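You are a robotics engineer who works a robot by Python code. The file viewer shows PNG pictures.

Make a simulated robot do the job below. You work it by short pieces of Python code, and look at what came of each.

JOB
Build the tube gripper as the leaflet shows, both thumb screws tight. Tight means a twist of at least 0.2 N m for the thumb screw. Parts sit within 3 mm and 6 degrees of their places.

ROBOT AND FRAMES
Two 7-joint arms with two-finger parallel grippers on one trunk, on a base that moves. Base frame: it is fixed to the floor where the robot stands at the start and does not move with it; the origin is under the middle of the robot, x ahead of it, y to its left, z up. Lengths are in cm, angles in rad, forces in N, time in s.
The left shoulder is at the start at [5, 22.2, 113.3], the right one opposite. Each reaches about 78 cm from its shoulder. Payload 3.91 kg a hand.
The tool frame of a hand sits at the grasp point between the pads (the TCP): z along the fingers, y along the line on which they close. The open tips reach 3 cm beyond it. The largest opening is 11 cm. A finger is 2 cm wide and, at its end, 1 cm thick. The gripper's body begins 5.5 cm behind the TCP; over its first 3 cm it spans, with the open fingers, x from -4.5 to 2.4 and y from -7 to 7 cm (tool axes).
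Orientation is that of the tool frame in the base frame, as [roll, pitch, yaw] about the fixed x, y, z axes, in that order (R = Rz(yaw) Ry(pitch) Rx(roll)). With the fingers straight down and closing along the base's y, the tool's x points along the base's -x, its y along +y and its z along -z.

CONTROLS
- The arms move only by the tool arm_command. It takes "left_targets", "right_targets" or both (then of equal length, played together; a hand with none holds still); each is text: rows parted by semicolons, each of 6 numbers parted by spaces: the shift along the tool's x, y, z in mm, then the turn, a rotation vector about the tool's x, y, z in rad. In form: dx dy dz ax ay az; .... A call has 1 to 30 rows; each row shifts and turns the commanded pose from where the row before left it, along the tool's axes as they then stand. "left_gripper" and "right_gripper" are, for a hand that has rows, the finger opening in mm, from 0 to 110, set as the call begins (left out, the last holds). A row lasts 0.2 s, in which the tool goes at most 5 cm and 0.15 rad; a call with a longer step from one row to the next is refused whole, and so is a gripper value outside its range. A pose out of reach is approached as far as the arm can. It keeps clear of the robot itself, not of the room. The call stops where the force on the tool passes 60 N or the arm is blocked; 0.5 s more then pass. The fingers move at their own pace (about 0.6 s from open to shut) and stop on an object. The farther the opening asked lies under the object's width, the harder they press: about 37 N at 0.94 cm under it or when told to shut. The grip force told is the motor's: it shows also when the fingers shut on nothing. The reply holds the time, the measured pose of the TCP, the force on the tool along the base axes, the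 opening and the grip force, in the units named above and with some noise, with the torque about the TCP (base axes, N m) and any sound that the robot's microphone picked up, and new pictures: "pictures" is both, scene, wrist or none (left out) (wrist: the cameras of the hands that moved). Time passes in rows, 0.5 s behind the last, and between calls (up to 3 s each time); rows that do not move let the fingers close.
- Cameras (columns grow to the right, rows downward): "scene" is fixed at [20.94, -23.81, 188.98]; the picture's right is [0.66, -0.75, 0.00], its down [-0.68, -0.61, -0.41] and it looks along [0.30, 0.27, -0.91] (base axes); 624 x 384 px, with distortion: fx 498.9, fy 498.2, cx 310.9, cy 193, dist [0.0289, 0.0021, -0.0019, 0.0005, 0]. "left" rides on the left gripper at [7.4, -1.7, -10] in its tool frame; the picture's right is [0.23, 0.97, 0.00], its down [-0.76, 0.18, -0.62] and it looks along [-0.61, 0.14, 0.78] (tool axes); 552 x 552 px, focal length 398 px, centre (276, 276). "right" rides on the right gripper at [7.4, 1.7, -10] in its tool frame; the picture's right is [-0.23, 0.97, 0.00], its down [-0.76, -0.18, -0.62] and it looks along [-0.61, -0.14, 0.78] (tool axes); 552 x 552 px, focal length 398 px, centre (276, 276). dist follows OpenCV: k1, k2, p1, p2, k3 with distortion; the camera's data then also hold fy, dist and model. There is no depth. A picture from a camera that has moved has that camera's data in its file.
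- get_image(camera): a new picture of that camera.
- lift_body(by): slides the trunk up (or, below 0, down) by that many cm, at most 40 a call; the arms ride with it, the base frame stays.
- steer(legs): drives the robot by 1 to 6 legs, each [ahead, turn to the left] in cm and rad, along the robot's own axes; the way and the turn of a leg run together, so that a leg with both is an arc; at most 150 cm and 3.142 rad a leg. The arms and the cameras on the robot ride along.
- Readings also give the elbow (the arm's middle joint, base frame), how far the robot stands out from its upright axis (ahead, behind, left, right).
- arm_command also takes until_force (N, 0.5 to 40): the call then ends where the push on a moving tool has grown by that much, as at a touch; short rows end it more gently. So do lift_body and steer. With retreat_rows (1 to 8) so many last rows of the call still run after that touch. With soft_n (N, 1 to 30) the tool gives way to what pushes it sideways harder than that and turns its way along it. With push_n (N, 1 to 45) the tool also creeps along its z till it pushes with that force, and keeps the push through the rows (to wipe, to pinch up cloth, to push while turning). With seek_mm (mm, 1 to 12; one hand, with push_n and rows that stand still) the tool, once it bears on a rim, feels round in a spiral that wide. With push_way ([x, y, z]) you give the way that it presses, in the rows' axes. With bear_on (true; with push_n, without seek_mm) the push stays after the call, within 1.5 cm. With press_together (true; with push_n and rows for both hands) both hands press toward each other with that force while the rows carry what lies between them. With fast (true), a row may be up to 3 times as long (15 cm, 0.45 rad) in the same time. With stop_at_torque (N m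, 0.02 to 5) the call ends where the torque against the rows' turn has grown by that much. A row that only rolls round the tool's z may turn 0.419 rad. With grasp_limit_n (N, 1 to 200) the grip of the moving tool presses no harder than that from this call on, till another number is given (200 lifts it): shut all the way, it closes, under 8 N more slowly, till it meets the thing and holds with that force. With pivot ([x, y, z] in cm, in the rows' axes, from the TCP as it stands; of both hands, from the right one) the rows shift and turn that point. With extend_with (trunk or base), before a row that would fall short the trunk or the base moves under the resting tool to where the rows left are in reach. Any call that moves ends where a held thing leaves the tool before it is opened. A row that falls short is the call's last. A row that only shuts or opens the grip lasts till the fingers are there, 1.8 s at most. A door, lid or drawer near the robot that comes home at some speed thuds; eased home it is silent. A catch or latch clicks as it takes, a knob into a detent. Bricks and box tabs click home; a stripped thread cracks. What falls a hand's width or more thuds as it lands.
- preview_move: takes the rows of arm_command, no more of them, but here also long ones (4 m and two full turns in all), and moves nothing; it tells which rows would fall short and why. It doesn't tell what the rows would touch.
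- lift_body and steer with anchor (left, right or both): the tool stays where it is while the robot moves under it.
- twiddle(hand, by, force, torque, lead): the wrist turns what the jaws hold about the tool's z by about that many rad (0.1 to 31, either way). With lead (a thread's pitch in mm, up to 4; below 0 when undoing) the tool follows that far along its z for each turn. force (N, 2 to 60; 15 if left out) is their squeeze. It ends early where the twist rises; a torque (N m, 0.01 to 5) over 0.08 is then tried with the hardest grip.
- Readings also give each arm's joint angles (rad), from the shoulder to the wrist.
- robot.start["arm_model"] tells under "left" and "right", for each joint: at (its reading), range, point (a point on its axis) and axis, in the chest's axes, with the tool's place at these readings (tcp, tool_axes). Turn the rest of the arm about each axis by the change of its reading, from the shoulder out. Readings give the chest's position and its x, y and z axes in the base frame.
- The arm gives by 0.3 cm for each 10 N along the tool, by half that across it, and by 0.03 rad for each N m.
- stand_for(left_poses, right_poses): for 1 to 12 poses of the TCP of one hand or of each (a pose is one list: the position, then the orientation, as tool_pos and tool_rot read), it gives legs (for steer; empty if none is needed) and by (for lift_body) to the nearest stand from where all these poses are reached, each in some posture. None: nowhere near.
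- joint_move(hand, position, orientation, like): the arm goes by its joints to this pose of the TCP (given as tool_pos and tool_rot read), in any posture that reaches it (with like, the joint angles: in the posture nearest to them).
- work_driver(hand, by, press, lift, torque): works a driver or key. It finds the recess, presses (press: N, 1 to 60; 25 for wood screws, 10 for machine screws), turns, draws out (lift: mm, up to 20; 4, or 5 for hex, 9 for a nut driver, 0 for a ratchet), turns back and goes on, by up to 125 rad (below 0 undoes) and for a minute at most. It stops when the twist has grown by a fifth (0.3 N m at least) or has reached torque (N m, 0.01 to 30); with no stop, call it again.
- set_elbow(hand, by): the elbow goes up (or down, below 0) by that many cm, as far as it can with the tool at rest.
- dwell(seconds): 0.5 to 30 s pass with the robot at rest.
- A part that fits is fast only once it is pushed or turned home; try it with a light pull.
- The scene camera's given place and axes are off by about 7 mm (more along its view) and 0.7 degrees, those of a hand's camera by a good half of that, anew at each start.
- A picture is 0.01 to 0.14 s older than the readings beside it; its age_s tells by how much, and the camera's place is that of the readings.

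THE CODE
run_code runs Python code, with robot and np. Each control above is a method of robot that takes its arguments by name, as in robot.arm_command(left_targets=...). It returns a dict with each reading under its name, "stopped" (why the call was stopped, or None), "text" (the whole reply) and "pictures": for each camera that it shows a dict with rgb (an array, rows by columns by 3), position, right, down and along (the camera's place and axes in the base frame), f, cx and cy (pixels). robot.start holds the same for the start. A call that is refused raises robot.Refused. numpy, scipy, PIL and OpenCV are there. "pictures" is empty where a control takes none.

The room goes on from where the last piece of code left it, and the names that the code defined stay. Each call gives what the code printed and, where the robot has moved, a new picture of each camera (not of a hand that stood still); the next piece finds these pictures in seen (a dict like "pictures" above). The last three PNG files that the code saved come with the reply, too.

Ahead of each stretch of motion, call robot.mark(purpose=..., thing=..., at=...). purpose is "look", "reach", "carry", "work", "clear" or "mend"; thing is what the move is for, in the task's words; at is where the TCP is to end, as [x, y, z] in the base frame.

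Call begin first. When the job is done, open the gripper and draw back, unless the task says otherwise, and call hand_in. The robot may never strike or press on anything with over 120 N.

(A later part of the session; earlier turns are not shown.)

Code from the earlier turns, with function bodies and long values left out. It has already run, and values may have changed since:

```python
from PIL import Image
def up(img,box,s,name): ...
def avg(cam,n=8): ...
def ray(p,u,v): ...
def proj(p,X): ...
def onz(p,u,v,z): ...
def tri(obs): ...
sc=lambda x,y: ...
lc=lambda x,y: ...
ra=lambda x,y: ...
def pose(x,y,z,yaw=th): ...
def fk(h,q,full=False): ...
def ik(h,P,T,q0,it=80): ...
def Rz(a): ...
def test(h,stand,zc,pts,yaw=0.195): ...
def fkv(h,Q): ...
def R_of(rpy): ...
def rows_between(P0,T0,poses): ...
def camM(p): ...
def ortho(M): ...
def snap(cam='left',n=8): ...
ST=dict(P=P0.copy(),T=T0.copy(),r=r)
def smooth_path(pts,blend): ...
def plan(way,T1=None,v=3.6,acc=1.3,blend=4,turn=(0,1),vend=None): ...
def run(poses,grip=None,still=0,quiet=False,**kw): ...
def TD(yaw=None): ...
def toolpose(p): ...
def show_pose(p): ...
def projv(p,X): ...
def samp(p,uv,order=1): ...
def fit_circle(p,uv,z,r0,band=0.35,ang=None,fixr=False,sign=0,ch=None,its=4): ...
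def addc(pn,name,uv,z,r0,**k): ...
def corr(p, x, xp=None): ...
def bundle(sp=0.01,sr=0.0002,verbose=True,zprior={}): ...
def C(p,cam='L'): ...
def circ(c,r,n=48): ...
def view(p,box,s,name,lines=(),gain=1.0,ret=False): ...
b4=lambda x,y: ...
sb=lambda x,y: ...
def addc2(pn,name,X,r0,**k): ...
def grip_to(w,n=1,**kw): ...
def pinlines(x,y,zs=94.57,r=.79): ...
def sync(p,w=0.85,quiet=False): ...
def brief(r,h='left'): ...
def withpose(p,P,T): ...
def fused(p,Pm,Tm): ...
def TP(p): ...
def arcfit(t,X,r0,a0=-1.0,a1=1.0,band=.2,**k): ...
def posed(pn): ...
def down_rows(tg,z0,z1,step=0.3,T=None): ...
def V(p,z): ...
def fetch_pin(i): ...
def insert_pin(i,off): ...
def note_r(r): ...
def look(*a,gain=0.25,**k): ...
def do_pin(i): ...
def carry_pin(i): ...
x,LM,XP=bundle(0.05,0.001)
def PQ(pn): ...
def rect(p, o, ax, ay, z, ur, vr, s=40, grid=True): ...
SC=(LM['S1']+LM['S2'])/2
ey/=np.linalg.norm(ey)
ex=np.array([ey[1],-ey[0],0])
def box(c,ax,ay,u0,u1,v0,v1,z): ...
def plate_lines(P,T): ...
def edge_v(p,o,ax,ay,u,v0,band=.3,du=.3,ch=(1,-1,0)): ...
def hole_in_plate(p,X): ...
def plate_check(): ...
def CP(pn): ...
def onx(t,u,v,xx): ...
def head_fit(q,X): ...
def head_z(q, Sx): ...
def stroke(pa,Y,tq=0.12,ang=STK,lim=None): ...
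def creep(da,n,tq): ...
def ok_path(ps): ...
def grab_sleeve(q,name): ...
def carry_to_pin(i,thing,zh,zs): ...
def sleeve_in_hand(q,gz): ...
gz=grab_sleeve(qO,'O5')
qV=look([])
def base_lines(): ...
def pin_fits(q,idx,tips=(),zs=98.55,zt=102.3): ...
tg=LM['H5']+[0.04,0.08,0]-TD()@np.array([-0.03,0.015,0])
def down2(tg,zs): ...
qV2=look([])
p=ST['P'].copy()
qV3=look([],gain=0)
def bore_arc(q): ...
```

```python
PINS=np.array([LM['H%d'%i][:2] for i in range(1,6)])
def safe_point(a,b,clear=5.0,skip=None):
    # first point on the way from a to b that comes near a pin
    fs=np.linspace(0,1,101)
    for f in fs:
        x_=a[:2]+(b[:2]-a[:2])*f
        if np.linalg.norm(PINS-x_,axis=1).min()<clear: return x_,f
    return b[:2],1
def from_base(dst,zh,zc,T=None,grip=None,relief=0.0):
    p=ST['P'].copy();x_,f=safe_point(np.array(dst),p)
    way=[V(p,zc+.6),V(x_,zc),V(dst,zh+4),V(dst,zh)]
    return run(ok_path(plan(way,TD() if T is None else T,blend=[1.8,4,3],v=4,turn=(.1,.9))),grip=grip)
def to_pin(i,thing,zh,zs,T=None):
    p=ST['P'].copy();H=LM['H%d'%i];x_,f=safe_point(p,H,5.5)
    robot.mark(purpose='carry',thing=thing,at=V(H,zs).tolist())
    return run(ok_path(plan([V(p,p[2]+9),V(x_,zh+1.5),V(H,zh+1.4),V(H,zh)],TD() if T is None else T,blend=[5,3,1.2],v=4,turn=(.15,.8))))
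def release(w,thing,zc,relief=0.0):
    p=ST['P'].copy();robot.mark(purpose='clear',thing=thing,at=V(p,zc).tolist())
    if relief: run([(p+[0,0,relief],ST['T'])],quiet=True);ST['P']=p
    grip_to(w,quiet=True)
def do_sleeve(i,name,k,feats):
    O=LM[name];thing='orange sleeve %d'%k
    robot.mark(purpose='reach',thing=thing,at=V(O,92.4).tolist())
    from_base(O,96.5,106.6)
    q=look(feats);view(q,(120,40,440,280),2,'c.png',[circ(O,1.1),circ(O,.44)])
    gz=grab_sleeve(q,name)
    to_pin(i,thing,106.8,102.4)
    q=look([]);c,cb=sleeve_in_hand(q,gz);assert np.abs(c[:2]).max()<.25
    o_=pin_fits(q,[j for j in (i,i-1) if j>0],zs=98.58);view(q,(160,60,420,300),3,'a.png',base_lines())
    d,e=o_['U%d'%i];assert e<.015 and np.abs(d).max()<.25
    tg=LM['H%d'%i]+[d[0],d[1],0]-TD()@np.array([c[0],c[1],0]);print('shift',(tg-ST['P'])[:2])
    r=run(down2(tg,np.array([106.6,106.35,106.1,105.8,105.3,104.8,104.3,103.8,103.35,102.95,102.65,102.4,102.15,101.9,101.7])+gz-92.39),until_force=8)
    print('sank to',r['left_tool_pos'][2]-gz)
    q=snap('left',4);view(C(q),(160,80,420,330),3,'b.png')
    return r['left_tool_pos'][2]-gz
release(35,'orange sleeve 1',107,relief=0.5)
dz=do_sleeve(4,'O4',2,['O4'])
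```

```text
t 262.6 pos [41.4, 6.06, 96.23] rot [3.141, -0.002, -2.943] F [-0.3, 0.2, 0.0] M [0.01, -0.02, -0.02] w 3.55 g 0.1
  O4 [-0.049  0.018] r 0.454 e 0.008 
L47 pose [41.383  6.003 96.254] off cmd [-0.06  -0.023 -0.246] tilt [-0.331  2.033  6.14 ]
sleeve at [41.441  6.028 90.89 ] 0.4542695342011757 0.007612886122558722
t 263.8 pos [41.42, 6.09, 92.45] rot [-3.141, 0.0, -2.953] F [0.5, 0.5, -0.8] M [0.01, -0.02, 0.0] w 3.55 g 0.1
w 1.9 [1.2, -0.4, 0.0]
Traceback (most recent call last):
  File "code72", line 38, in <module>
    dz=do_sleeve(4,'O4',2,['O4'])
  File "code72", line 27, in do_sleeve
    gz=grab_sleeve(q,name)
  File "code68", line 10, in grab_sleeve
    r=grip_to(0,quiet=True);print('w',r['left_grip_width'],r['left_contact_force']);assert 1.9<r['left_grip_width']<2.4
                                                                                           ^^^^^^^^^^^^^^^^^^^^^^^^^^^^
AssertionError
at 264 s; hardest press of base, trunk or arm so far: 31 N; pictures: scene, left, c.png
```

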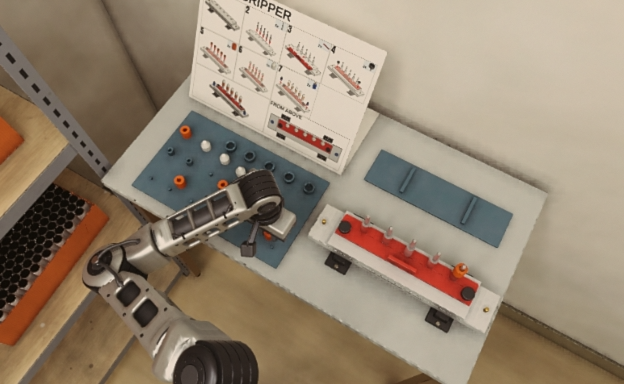

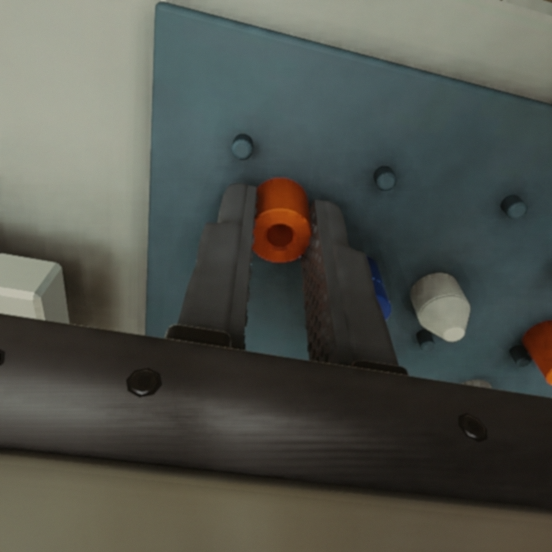

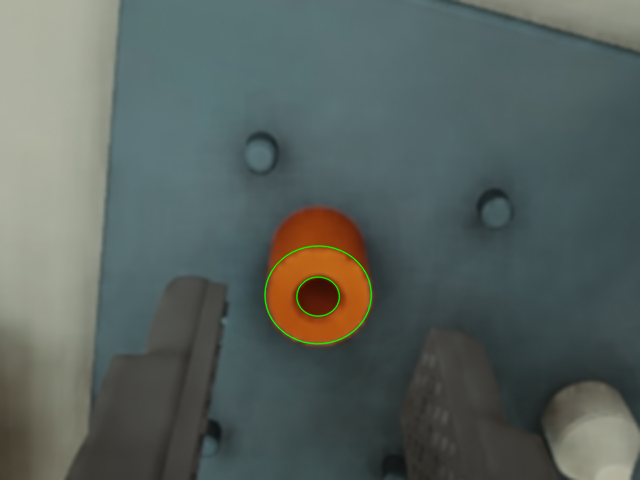

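```python
def grab_sleeve(q,name):
    O=LM[name];u,c,rr,e=fit_circle(q,projv(q,O)[0],90.89,.445,band=.2,sign=1);print('sleeve at',c,rr,e)
    assert np.linalg.norm(c[:2]-O[:2])<.25 and e<.015
    run(plan([V(c,94.6),V(c,92.4)],TD(),v=2.2))
    r=grip_to(0,quiet=True);print('w',r['left_grip_width'],r['left_contact_force']);assert 1.8<r['left_grip_width']<2.4
    return (r['left_tool_pos'][2]+ST['P'][2])/2
def place_sleeve(i,thing,gz):
    to_pin(i,thing,106.8,102.4)
    q=look([]);c,cb=sleeve_in_hand(q,gz);assert np.abs(c[:2]).max()<.25
    o_=pin_fits(q,[j for j in (i,i-1) if j>0],zs=98.58);view(q,(160,60,420,300),3,'a.png',base_lines())
    d,e=o_['U%d'%i];assert e<.015 and np.abs(d).max()<.25
    tg=LM['H%d'%i]+[d[0],d[1],0]-TD()@np.array([c[0],c[1],0]);print('shift',(tg-ST['P'])[:2])
    r=run(down2(tg,np.array([106.6,106.35,106.1,105.8,105.3,104.8,104.3,103.8,103.35,102.95,102.65,102.4,102.15,101.9,101.7])+gz-92.39),until_force=8)
    print('sank to',r['left_tool_pos'][2]-gz)
    q=snap('left',4);view(C(q),(160,80,420,330),3,'b.png')
    return r['left_tool_pos'][2]-gz
def do_sleeve(i,name,k,feats):
    O=LM[name];thing='orange sleeve %d'%k
    robot.mark(purpose='reach',thing=thing,at=V(O,92.4).tolist())
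    from_base(O,96.5,106.6)
    q=look(feats);view(q,(120,40,440,280),2,'c.png',[circ(O,1.1),circ(O,.44)]);QS[name]=q
    return place_sleeve(i,thing,grab_sleeve(q,name))
QS={}
dz=place_sleeve(4,'orange sleeve 2',92.42)
```

```text
t 267.7 pos [56.23, -23.5, 106.88] rot [-3.141, 0.0, -2.953] F [0.1, -0.1, 0.0] M [0.0, 0.0, -0.01] w 1.9 g 36.8
L48 pose [ 56.285 -23.491 106.885] off cmd [-0.03  -0.078  0.085] tilt [-1.326  0.191 -2.734]
bore in tool [ 0.088 -0.009  1.53 ] r 0.451 e 0.006
bottom arc [-0.028  0.033  3.88 ] 0.005542935008232551
  U4 [0.036 0.048] e 0.006
  U3 [0.015 0.027] e 0.005
shift [0.151 0.152]
t 271.2 pos [56.5, -23.4, 102.36] rot [-3.14, 0.0, -2.953] F [-0.3, -0.3, 2.4] M [-0.06, 0.0, 0.03] w 1.9 g 37.4
   >> stopped in row 15 (left hand): the force on the tool changed by as much as was asked; the commanded pose now lies on the row's line, as far along as the tool got
sank to 9.939999999999998
at 271 s; hardest press of base, trunk or arm so far: 31 N; pictures: scene, left, a.png, b.png
```

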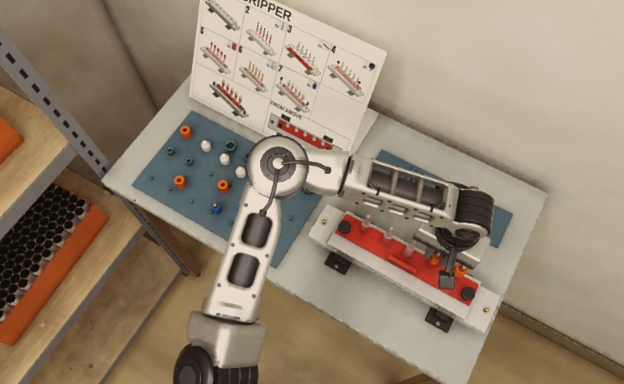

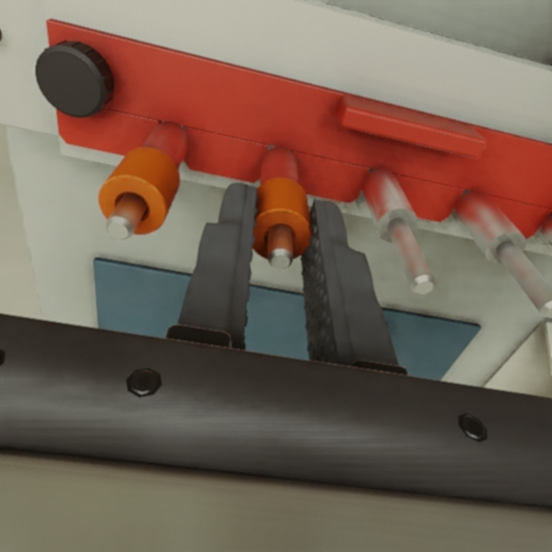

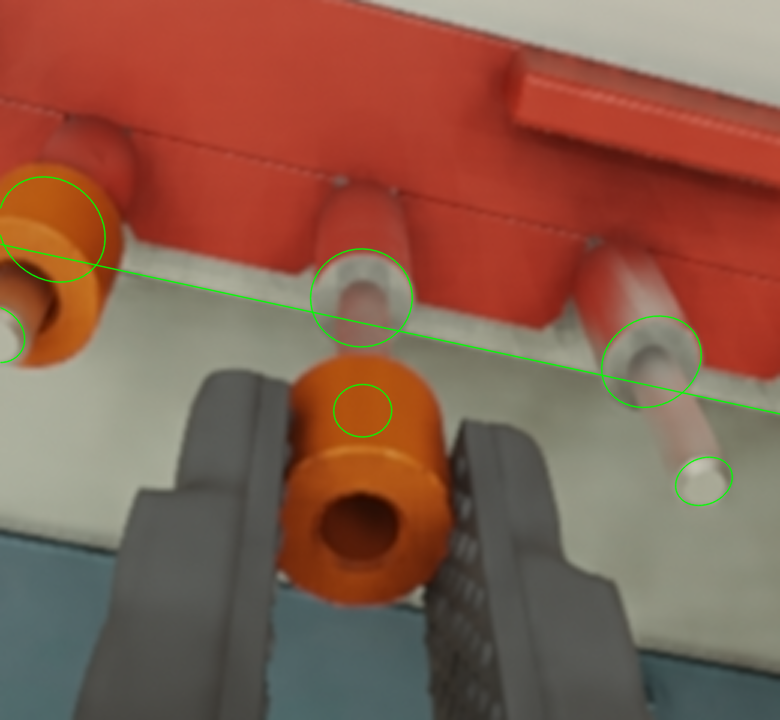

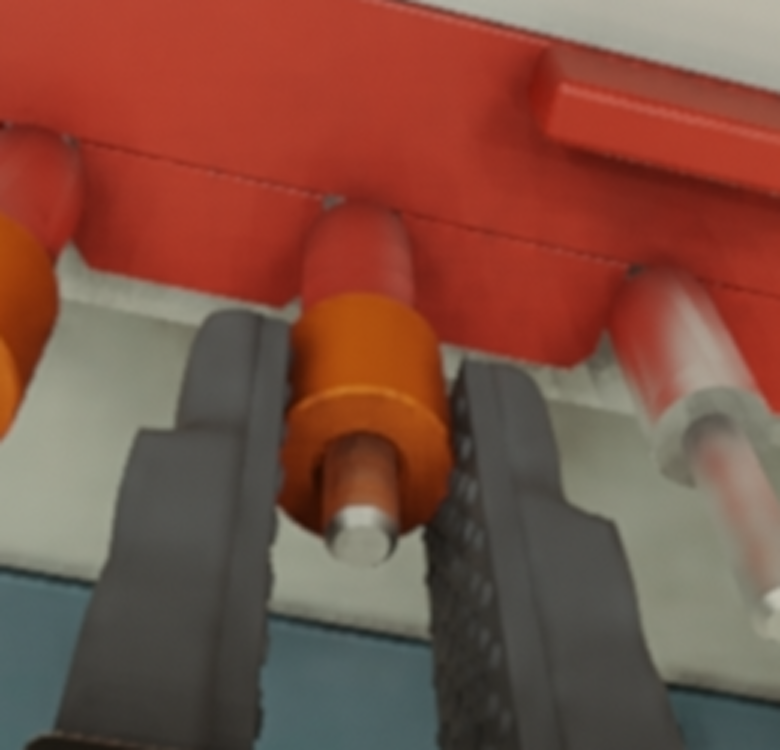

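```python
release(35,'orange sleeve 2',107)
dz=do_sleeve(3,'O3',3,['O3'])
```

```text
t 275.8 pos [42.58, 21.27, 96.54] rot [-3.139, -0.001, -2.954] F [1.0, -0.6, 0.3] M [0.0, -0.03, 0.02] w 3.53 g 0.1
  O3 [-0.036 -0.017] r 0.473 e 0.012 
L49 pose [42.615 21.319 96.491] off cmd [-0.123  0.157 -0.009] tilt [-2.777  0.706 -3.707]
sleeve at [42.736 21.161 90.89 ] 0.4731309662593532 0.01218433292630541
t 276.9 pos [42.81, 21.06, 92.4] rot [-3.14, -0.001, -2.954] F [-1.1, 0.2, 0.1] M [0.01, -0.02, -0.01] w 3.53 g 0.1
w 1.95 [0.7, -0.3, -0.7]
t 281.0 pos [55.63, -18.68, 106.75] rot [3.139, 0.005, -2.951] F [-0.2, -0.3, -0.8] M [0.03, 0.03, 0.02] w 1.95 g 37.2
L50 pose [ 55.545 -18.689 106.823] off cmd [ 0.15  -0.036  0.023] tilt [ 3.427 -3.391 -0.287]
bore in tool [0.062 0.008 1.545] r 0.457 e 0.006
bottom arc [-0.041  0.032  3.895] 0.0042805546013088905
  U3 [0.044 0.07 ] e 0.006
  U2 [0.048 0.04 ] e 0.005
shift [-0.045  0.109]
t 284.6 pos [55.34, -18.63, 102.28] rot [3.141, 0.006, -2.953] F [0.3, 0.3, 0.9] M [0.01, -0.01, -0.01] w 1.95 g 36.7
   >> stopped in row 15 (left hand): the force on the tool changed by as much as was asked; the commanded pose now lies on the row's line, as far along as the tool got
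sank to 9.844999999999999
at 285 s; hardest press of base, trunk or arm so far: 31 N; pictures: scene, left, c.png, a.png, b.png
```

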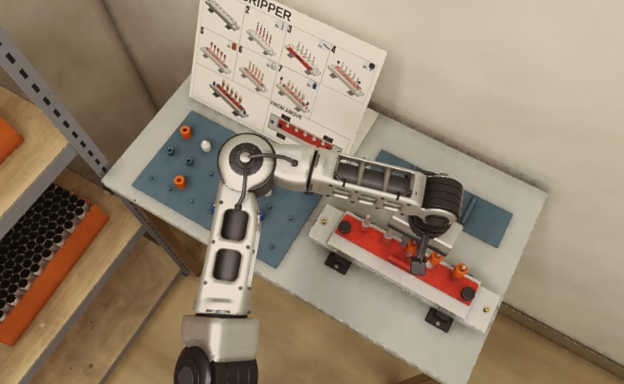

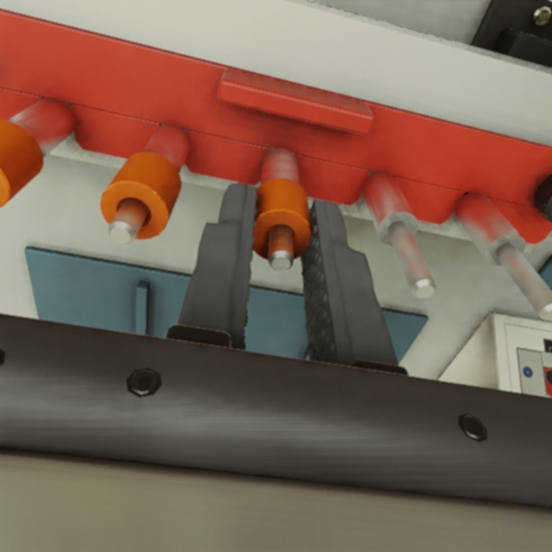

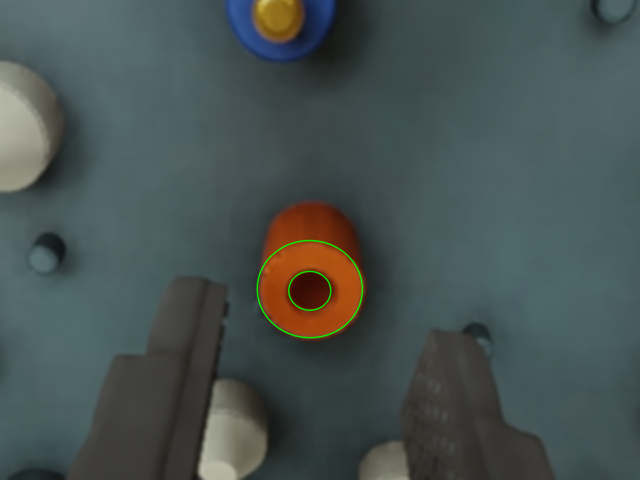

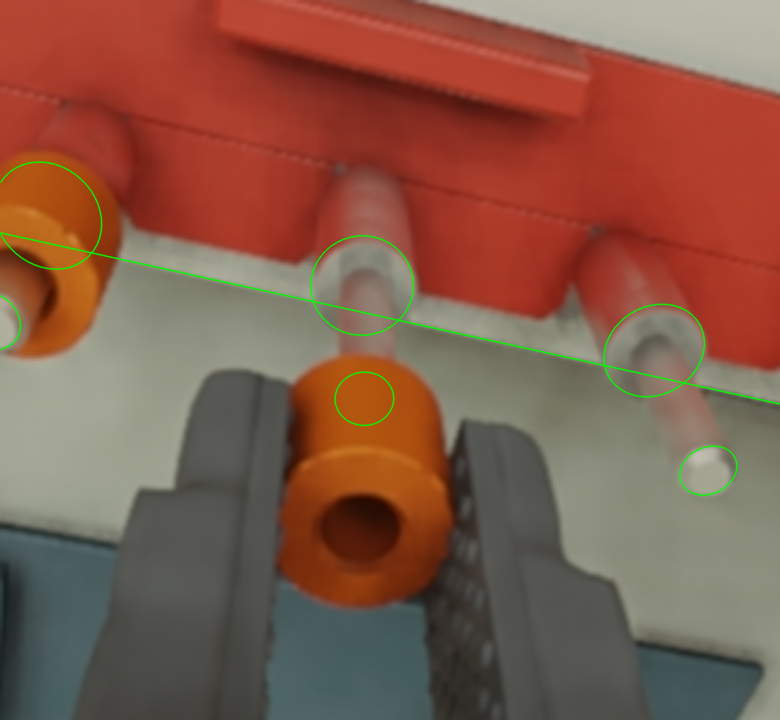

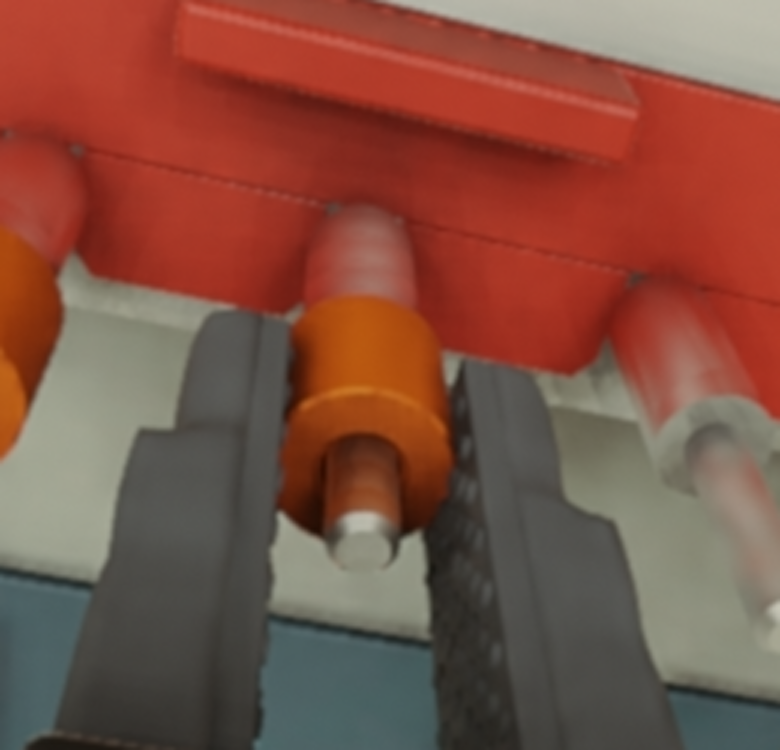

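```python
release(35,'orange sleeve 3',107)
dz=do_sleeve(2,'O2',4,['O2'])
```

```text
t 290.1 pos [37.28, 29.06, 96.54] rot [3.141, 0.005, -2.953] F [-0.2, -0.2, 0.3] M [-0.02, 0.0, -0.03] w 3.53 g 0.0
  O2 [ 0.002 -0.013] r 0.454 e 0.006 
L51 pose [37.304 29.032 96.534] off cmd [ 0.064 -0.004  0.034] tilt [ 1.423 -3.984 -1.859]
sleeve at [37.24  29.036 90.89 ] 0.45418569340821857 0.0063668158465708165
t 291.2 pos [37.31, 29.13, 92.55] rot [3.141, 0.006, -2.953] F [-0.6, 0.4, -1.0] M [-0.02, -0.05, -0.01] w 3.53 g 0.1
w 2.0 [-0.5, 0.2, 0.6]
t 295.4 pos [54.62, -13.85, 106.77] rot [-3.14, -0.002, -2.952] F [0.3, 1.4, 0.1] M [0.0, 0.01, 0.0] w 2.0 g 37.0
L52 pose [ 54.626 -13.896 106.848] off cmd [0.15  0.003 0.048] tilt [-2.432  2.652 -0.888]
bore in tool [0.108 0.    1.59 ] r 0.459 e 0.009
bottom arc [-0.011  0.031  3.94 ] 0.004004099808409151
  U2 [0.065 0.078] e 0.003
  U1 [0.055 0.013] e 0.004
shift [0.021 0.096]
t 298.9 pos [54.65, -13.88, 102.46] rot [-3.14, 0.0, -2.954] F [0.0, 0.2, 0.7] M [0.03, 0.04, -0.01] w 2.0 g 37.2
   >> stopped in row 15 (left hand): the force on the tool changed by as much as was asked; the commanded pose now lies on the row's line, as far along as the tool got
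sank to 9.97999999999999
at 299 s; hardest press of base, trunk or arm so far: 31 N; pictures: scene, left, c.png, a.png, b.png
```

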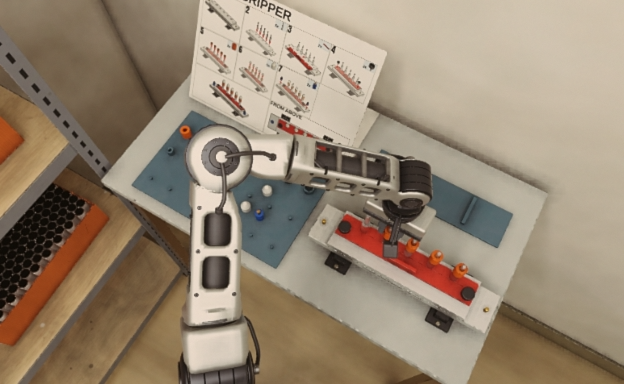

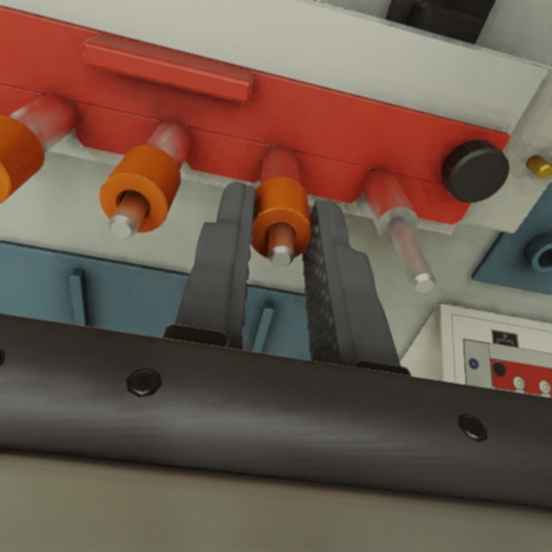

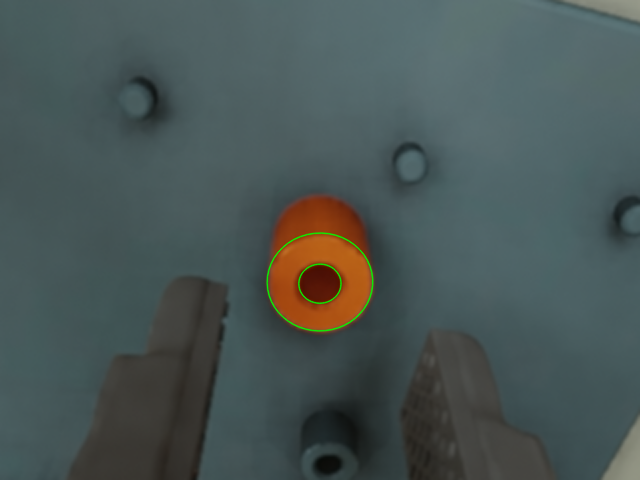

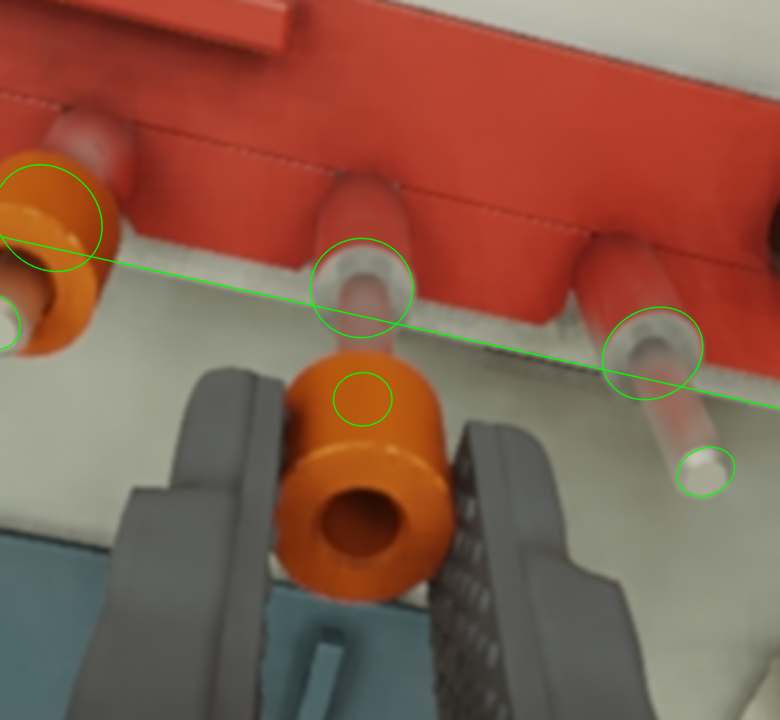

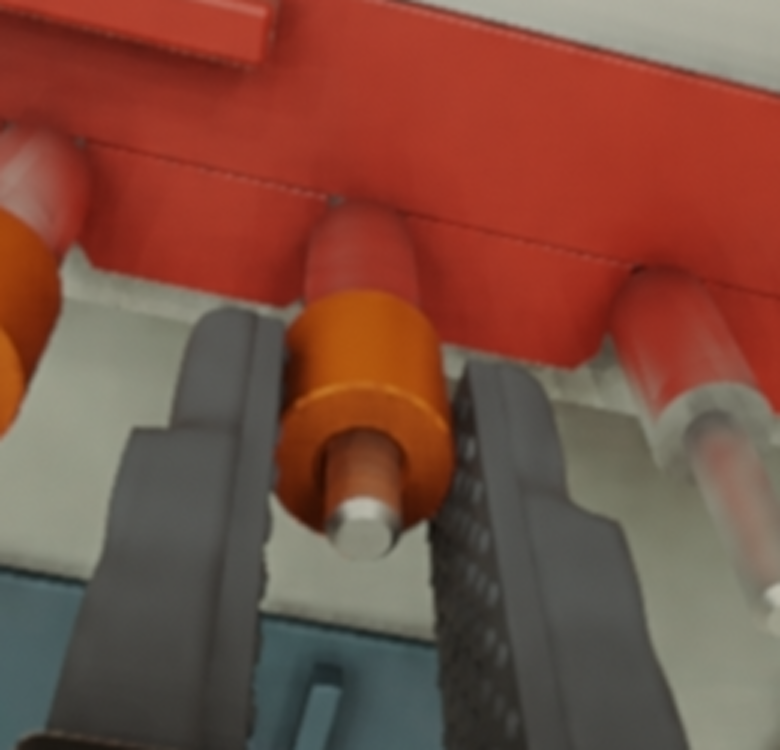

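```python
release(35,'orange sleeve 4',107)
dz=do_sleeve(1,'O1',5,['O1'])
```

```text
t 303.5 pos [46.53, 37.6, 96.65] rot [3.141, 0.001, -2.954] F [-1.1, -0.9, -0.1] M [-0.02, 0.01, -0.03] w 3.53 g 0.0
  O1 [-0.084  0.007] r 0.460 e 0.007 
L53 pose [46.648 37.503 96.669] off cmd [-0.154  0.031  0.169] tilt [ 1.512 -0.865 -2.876]
sleeve at [46.799 37.472 90.89 ] 0.4607182475336575 0.006593601097355548
t 304.7 pos [46.83, 37.45, 92.24] rot [3.141, 0.0, -2.954] F [-0.1, 0.3, 0.8] M [0.03, -0.03, -0.04] w 3.53 g 0.0
w 2.01 [0.3, 0.0, -0.2]
t 309.0 pos [53.65, -9.2, 106.59] rot [3.141, 0.0, -2.953] F [0.1, 0.5, -0.1] M [0.0, 0.01, -0.02] w 2.01 g 36.2
L54 pose [ 53.66   -9.247 106.646] off cmd [ 0.098 -0.098 -0.154] tilt [-0.109  0.469 -1.535]
bore in tool [0.005 0.017 1.43 ] r 0.459 e 0.005
bottom arc [-0.075  0.038  3.78 ] 0.005652214984052545
  U1 [-0.098 -0.036] e 0.004
shift [-0.188  0.047]
t 312.7 pos [53.55, -9.06, 102.24] rot [3.141, 0.001, -2.954] F [0.5, -0.8, 0.4] M [0.0, 0.02, 0.01] w 2.01 g 36.9
   >> stopped in row 15 (left hand): the force on the tool changed by as much as was asked; the commanded pose now lies on the row's line, as far along as the tool got
sank to 9.920000000000002
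at 313 s; hardest press of base, trunk or arm so far: 31 N; pictures: scene, left, c.png, a.png, b.png
```

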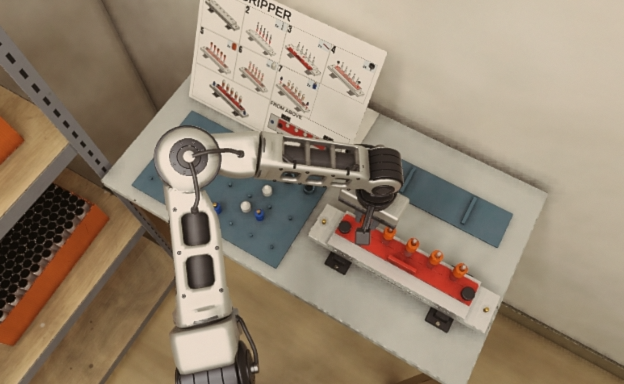

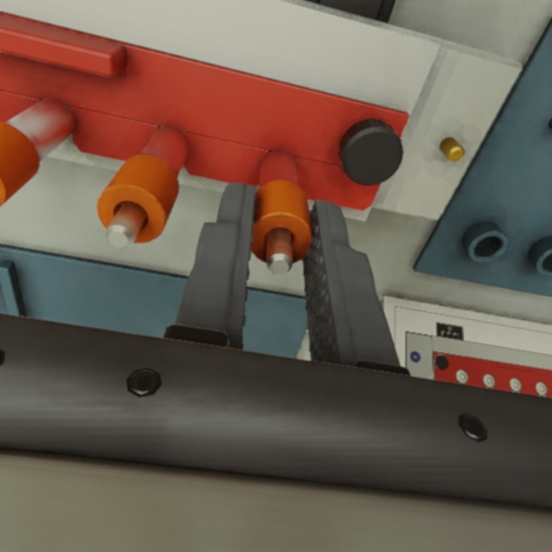

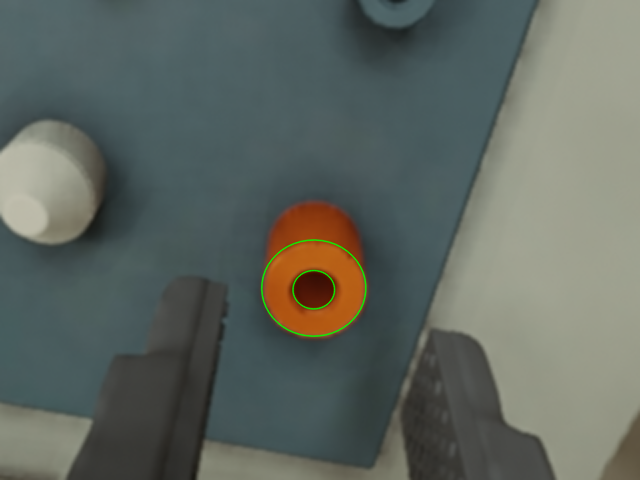

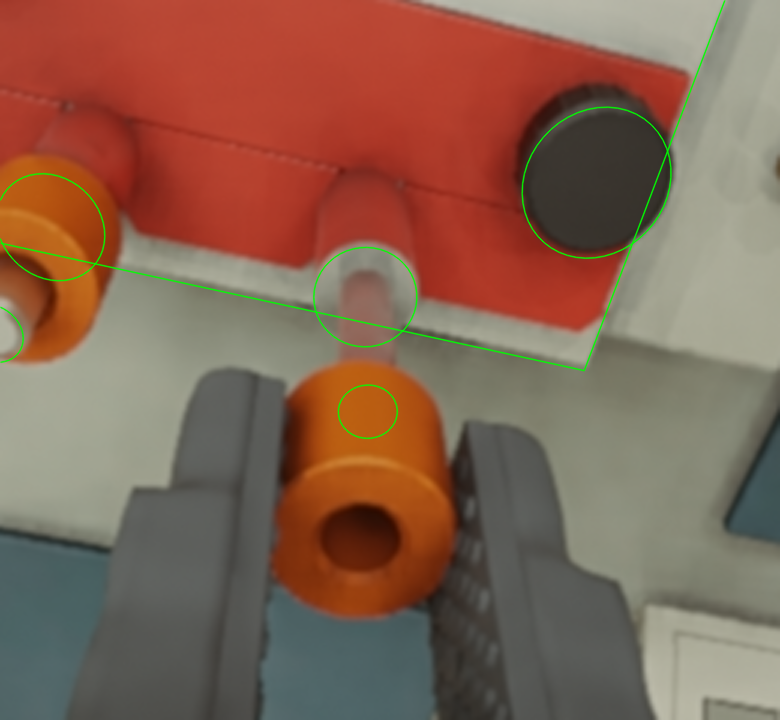

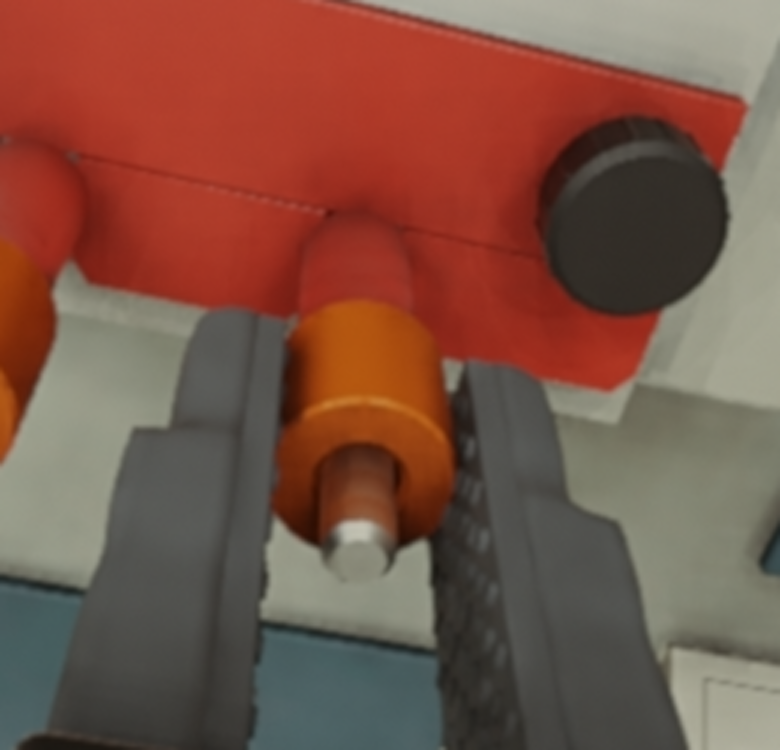

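```python
W={}
obsW={'W1':[('L0',237,151.2),('L18',387,107),('L15',482,129),('L53',132.5,146.5)],
      'W2':[('L0',180.5,143.2),('L18',283,65),('L15',384,89)],
      'W3':[('L0',128.5,131),('L18',180,16),('L15',291,42)],
      'W4':[('L0',49,121),('L5',458,68),('L43',437,220)],
      'W5':[('L0',49,55),('L1',76,42)]}
for n,l in obsW.items():
    ob=[]
    for pn,u,v in l:
        p=PQ(pn);uu,c,rr,e=fit_circle(p,(u,v),91.3,.42,band=.15,sign=0);ob.append((p,u,v))
    W[n],e=tri(ob);print(n,W[n],e)
def cap_lines(X,zt=91.3): return [circ(V(X,zt),.42),circ(V(X,zt-1.2),1.0),circ(V(X,88.55),1.0)]
Image.fromarray(np.vstack([np.hstack([view(PQ('L53'),(100,80,200,180),5,'',cap_lines(W['W1']),ret=True),view(PQ('L15'),(425,70,525,170),5,'',cap_lines(W['W1']),ret=True)]),np.hstack([view(PQ('L6'),(452,50,552,150),5,'',cap_lines(W['W4']),ret=True),view(PQ('L39'),(70,220,170,320),5,'',cap_lines(W['W2']),ret=True)])])).save('a.png')
```

```text
W1 [47.457 31.63  91.178] [0.04, 0.05, 0.04, 0.02]
W2 [47.899 26.019 91.102] [0.04, 0.03, 0.02]
W3 [47.924 20.993 91.04 ] [0.05, 0.04, 0.01]
W4 [48.584 13.417 91.039] [0.07, 0.13, 0.09]
W5 [42.319 14.621 92.127] [0.06, 0.06]
at 313 s; hardest press of base, trunk or arm so far: 31 N; pictures: a.png
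```

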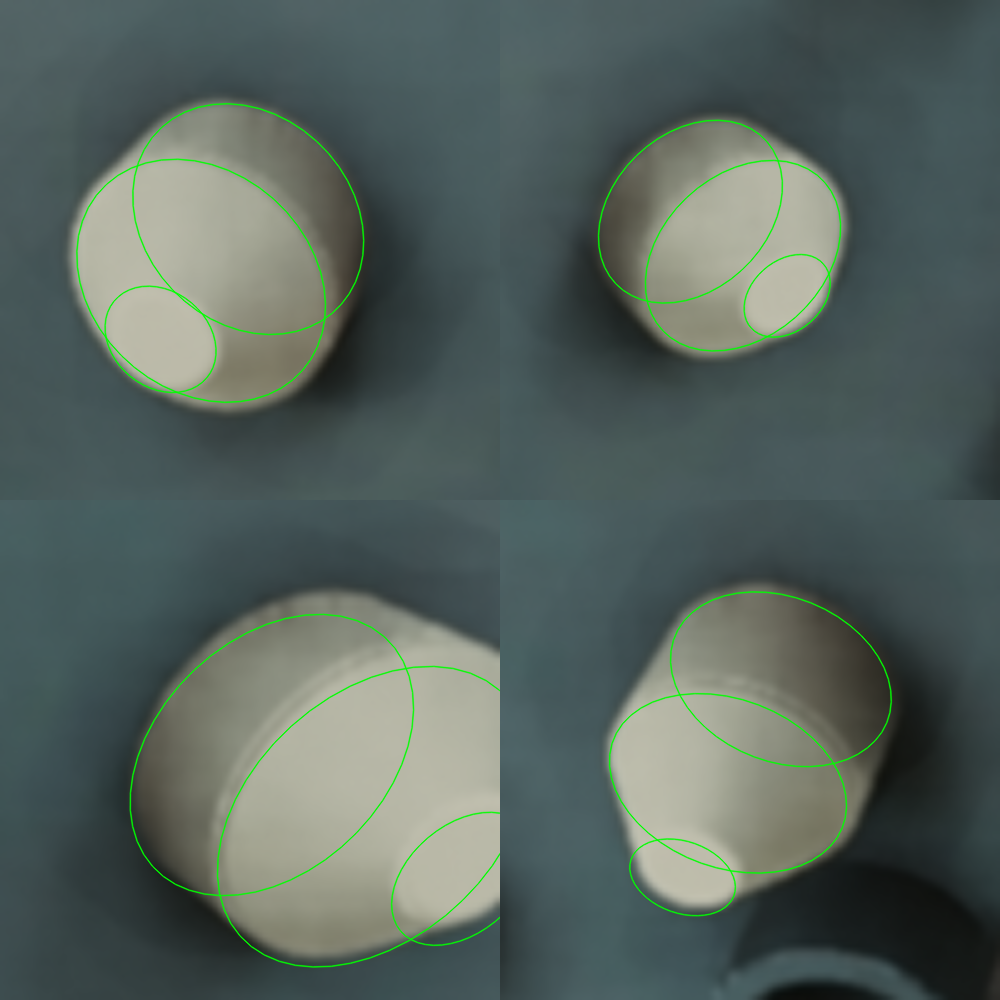

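```python
ZW=91.15
W['W5']=(onz(PQ('L0'),49,55,ZW)+onz(PQ('S0'),120+628/5,100+519/5,ZW))/2
for n in W: W[n][2]=ZW
print(W)
release(35,'orange sleeve 5',107)
X=W['W4']
robot.mark(purpose='reach',thing='white cap 1',at=V(X,92.0).tolist())
from_base(X,96.3,106.6)
def cap_fit(q,X):
    u,c,rr,e=fit_circle(q,projv(q,X)[0],ZW,.42,band=.14,sign=-1);print('cap top',c,'r %.3f e %.3f'%(rr,e))
    d=q['position']-X;a0=np.arctan2(d[1],d[0])
    u,c2,rr2,e2=fit_circle(q,projv(q,V(X,89.95))[0],89.95,1.04,band=.25,sign=-1,ang=a0+np.r_[np.linspace(1.3,2.2,14),np.linspace(-2.2,-1.3,14)]);print('cap rim',c2,'r %.3f e %.3f'%(rr2,e2))
    u,c3,rr3,e3=fit_circle(q,projv(q,V(X,88.55))[0],88.55,1.03,band=.25,sign=-1,ang=a0+np.linspace(-1.1,1.1,30),fixr=True);print('cap foot',c3,'e %.3f'%e3)
    return c,c2,c3
q=look([]);cs=cap_fit(q,X);QS['W4']=q
view(q,(170,90,400,270),5,'a.png',[circ(cs[0],.42),circ(cs[1],1.04),circ(cs[2],1.03)])
sE=C(snap('scene',16),'S');view(sE,(330,195,500,325),6,'b.png',[circ(V(LM['H%d'%i],102.38),.3) for i in range(1,6)]+[circ(V(LM['H%d'%i],100.88),1.1) for i in range(1,6)])
```

```text
{'W1': array([47.457, 31.63 , 91.15 ]), 'W2': array([47.899, 26.019, 91.15 ]), 'W3': array([47.924, 20.993, 91.15 ]), 'W4': array([48.584, 13.417, 91.15 ]), 'W5': array([42.684, 14.18 , 91.15 ])}
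t 315.9 pos [48.52, 13.29, 96.18] rot [3.141, 0.001, -2.954] F [0.7, 0.2, -0.2] M [-0.02, 0.02, 0.02] w 3.51 g 0.2
L55 pose [48.5   13.337 96.147] off cmd [-0.083 -0.08  -0.153] tilt [ 1.205  0.41  -1.876]
cap top [48.522 13.43  91.15 ] r 0.444 e 0.006
cap rim [48.509 13.453 89.95 ] r 1.072 e 0.002
cap foot [48.472 13.417 88.55 ] e 0.004
at 316 s; hardest press of base, trunk or arm so far: 31 N; pictures: scene, left, a.png, b.png
```

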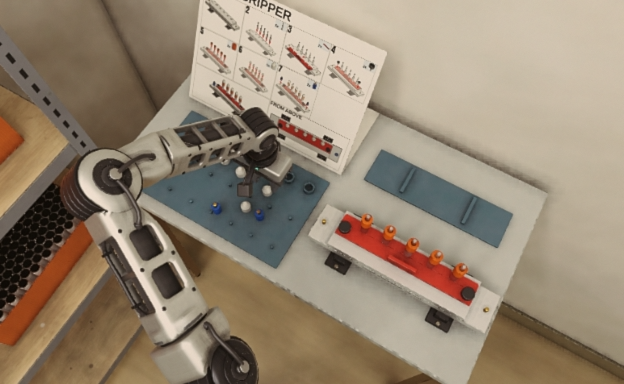

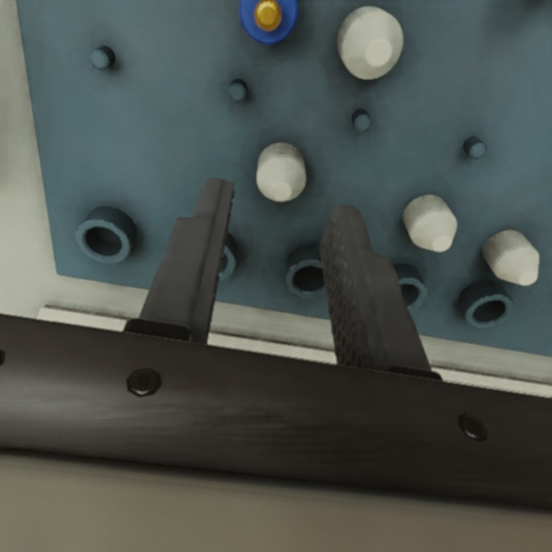

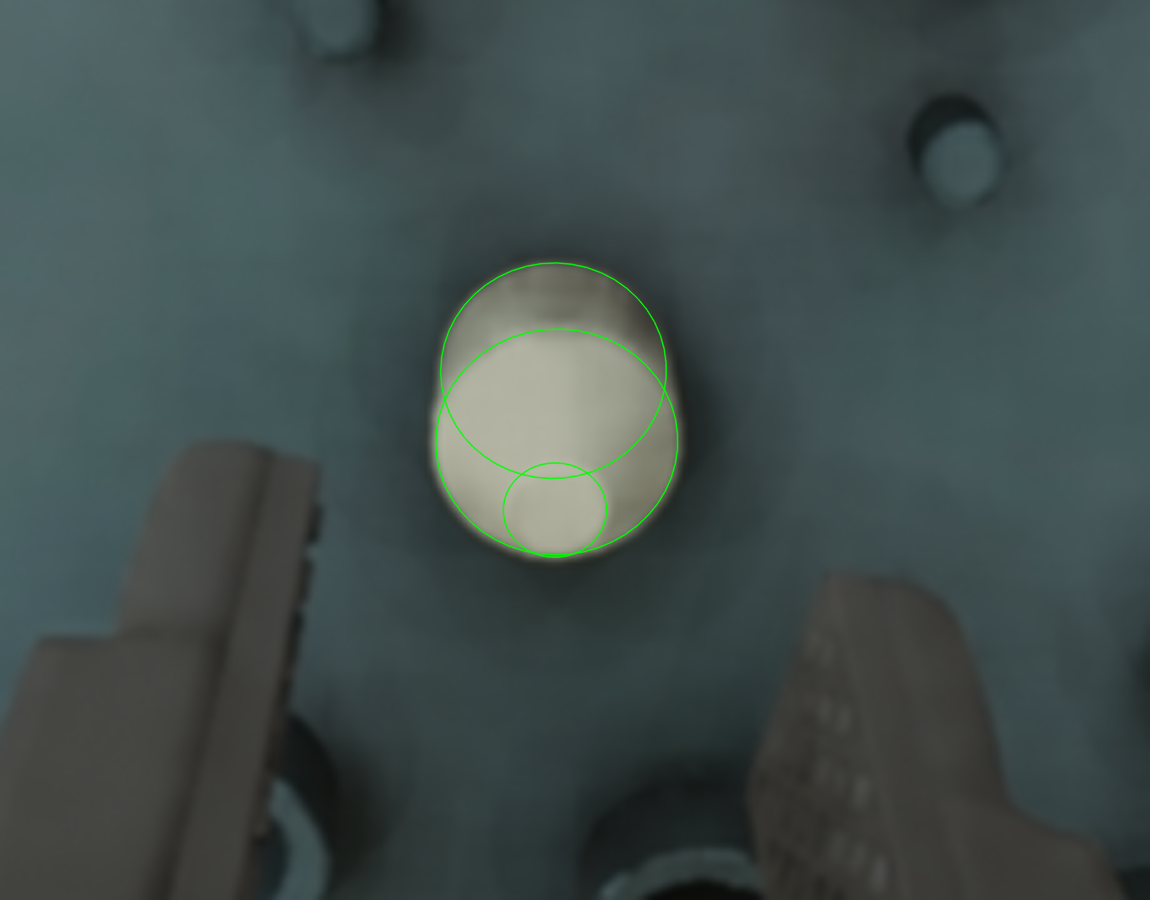

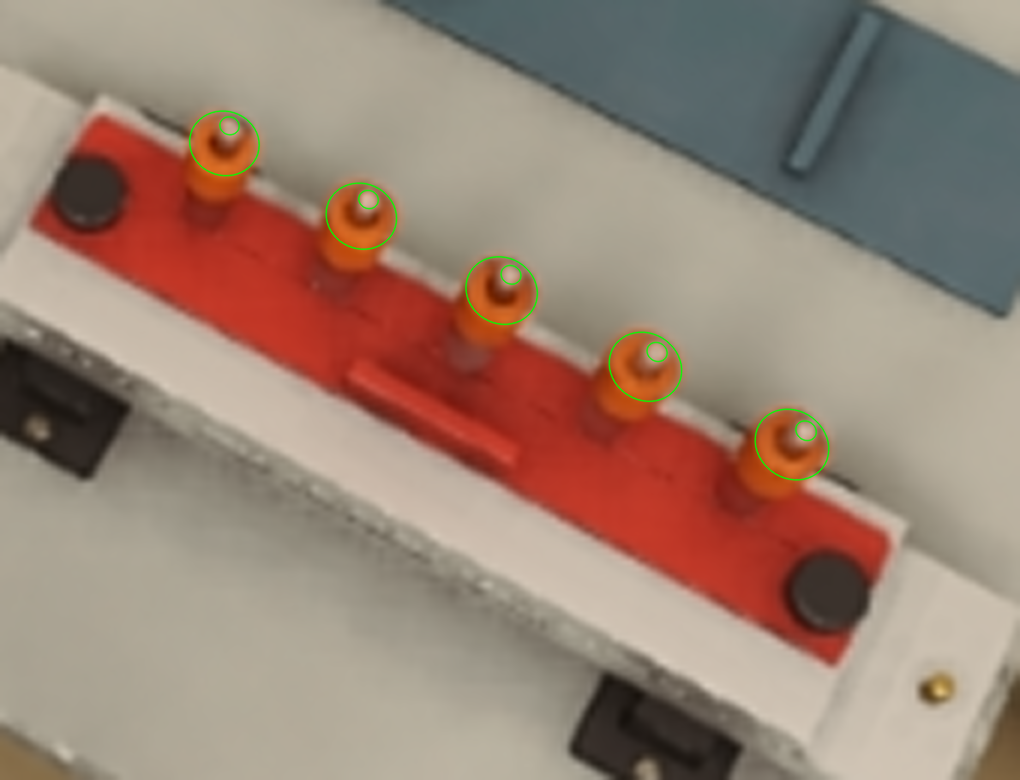

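```python
def grab_cap(c,T=None):
    run(plan([V(c,94.2),V(c,91.92)],TD() if T is None else T,v=2.2))
    r=grip_to(0,quiet=True);print('w',r['left_grip_width'],r['left_contact_force']);assert 1.7<r['left_grip_width']<2.3
    return (r['left_tool_pos'][2]+ST['P'][2])/2
def cap_in_hand(q,gz):
    t=TP(q);z=gz-ZW
    u,c,rr,e=fit_circle(t,projv(t,[0,0,z])[0],z,.44,band=.2,sign=0);print('top in tool',c,'r %.3f e %.3f'%(rr,e))
    z3=gz-88.55;u,c3,rr,e3=fit_circle(t,projv(t,[0,0,z3])[0],z3,1.03,band=.25,sign=-1,ch=[-.5,.5,1.5],ang=np.linspace(-.8,.8,30)-.22,fixr=True);print('foot in tool',c3,'e %.3f'%e3)
    return c,c3
def sleeve_fits(q,idx,target):
    out={}
    for i in idx:
        X=V(LM['H%d'%i],100.88);uv=projv(q,X)[0]
        if not(45<uv[0]<507): continue
        d=q['position']-X;a0=np.arctan2(d[1],d[0])
        if i!=target:
            u,c,rr,e=fit_circle(q,uv,100.85,1.1,band=.25,sign=-1,ch=[1,0,-1],ang=a0+np.pi+np.r_[np.linspace(-1.5,-.7,14),np.linspace(.7,1.5,14)],fixr=True);out['top%d'%i]=((c-X)[:2],e)
        X=V(X,98.72);u,c,rr,e=fit_circle(q,projv(q,X)[0],98.72,1.1,band=.25,sign=-1,ch=[0,1,-1.5],ang=a0+np.linspace(-1.1,1.1,30),fixr=True);out['foot%d'%i]=((c-X)[:2],e)
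    for k,v in out.items(): print(' ',k,v[0],'e %.3f'%v[1])
    return out
def base_lines2():
    L=[]
    for i in range(1,6): H=LM['H%d'%i];L+=[circ(V(H,102.38),.3),circ(V(H,100.85),1.1),circ(V(H,98.72),1.1)]
    return L+[circ(V(LM[n],96.2),1.22) for n in ('S1','S2')]
gz=grab_cap((cs[0]+cs[1])/2)
to_pin(5,'white cap 1',106.6,104.3)
qC=look([]);c,c3=cap_in_hand(qC,gz);o_=sleeve_fits(qC,(5,4,3),5)
print('plate near edge',[(v,round(edge_v(qC,V(SC,SC[2]),ey,ex,v,-1.55,du=.4),3)) for v in (-13.5,-10,-8,-6)])
print('knob',fit_circle(qC,projv(qC,V(LM['S2'],96.2))[0],96.2,1.22,band=.15,sign=1,ang=np.linspace(-1.5,.9,30),fixr=True)[1]-LM['S2'])
view(qC,(180,40,460,290),4,'a.png',base_lines2())
view(TP(qC),(230,160,330,280),7,'b.png',[circ(c,.44),circ(c3,1.03)])
```

```text
t 317.1 pos [48.6, 13.51, 91.95] rot [3.141, 0.001, -2.954] F [0.0, 0.0, -0.6] M [0.03, -0.02, 0.01] w 3.51 g 0.0
w 2.01 [-0.4, -0.2, 0.3]
t 321.3 pos [57.37, -27.99, 106.66] rot [3.141, 0.002, -2.944] F [-0.5, -0.8, -0.4] M [-0.01, -0.03, 0.01] w 2.01 g 36.7
L56 pose [ 57.342 -28.02  106.665] off cmd [0.114 0.132 0.065] tilt [ 1.021 -1.388  6.94 ]
top in tool [0.032 0.019 0.815] r 0.409 e 0.012
foot in tool [0.107 0.001 3.415] e 0.003
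  foot5 [0.098 0.117] e 0.010
  top4 [0.079 0.106] e 0.013
  foot4 [0.105 0.131] e 0.015
  top3 [0.04  0.056] e 0.011
  foot3 [0.052 0.067] e 0.010
plate near edge [(-13.5, np.float64(-1.458)), (-10, np.float64(-1.458)), (-8, np.float64(-1.452)), (-6, np.float64(-1.452))]
knob [0.082 0.08  2.087]
at 321 s; hardest press of base, trunk or arm so far: 31 N; pictures: scene, left, a.png, b.png
```

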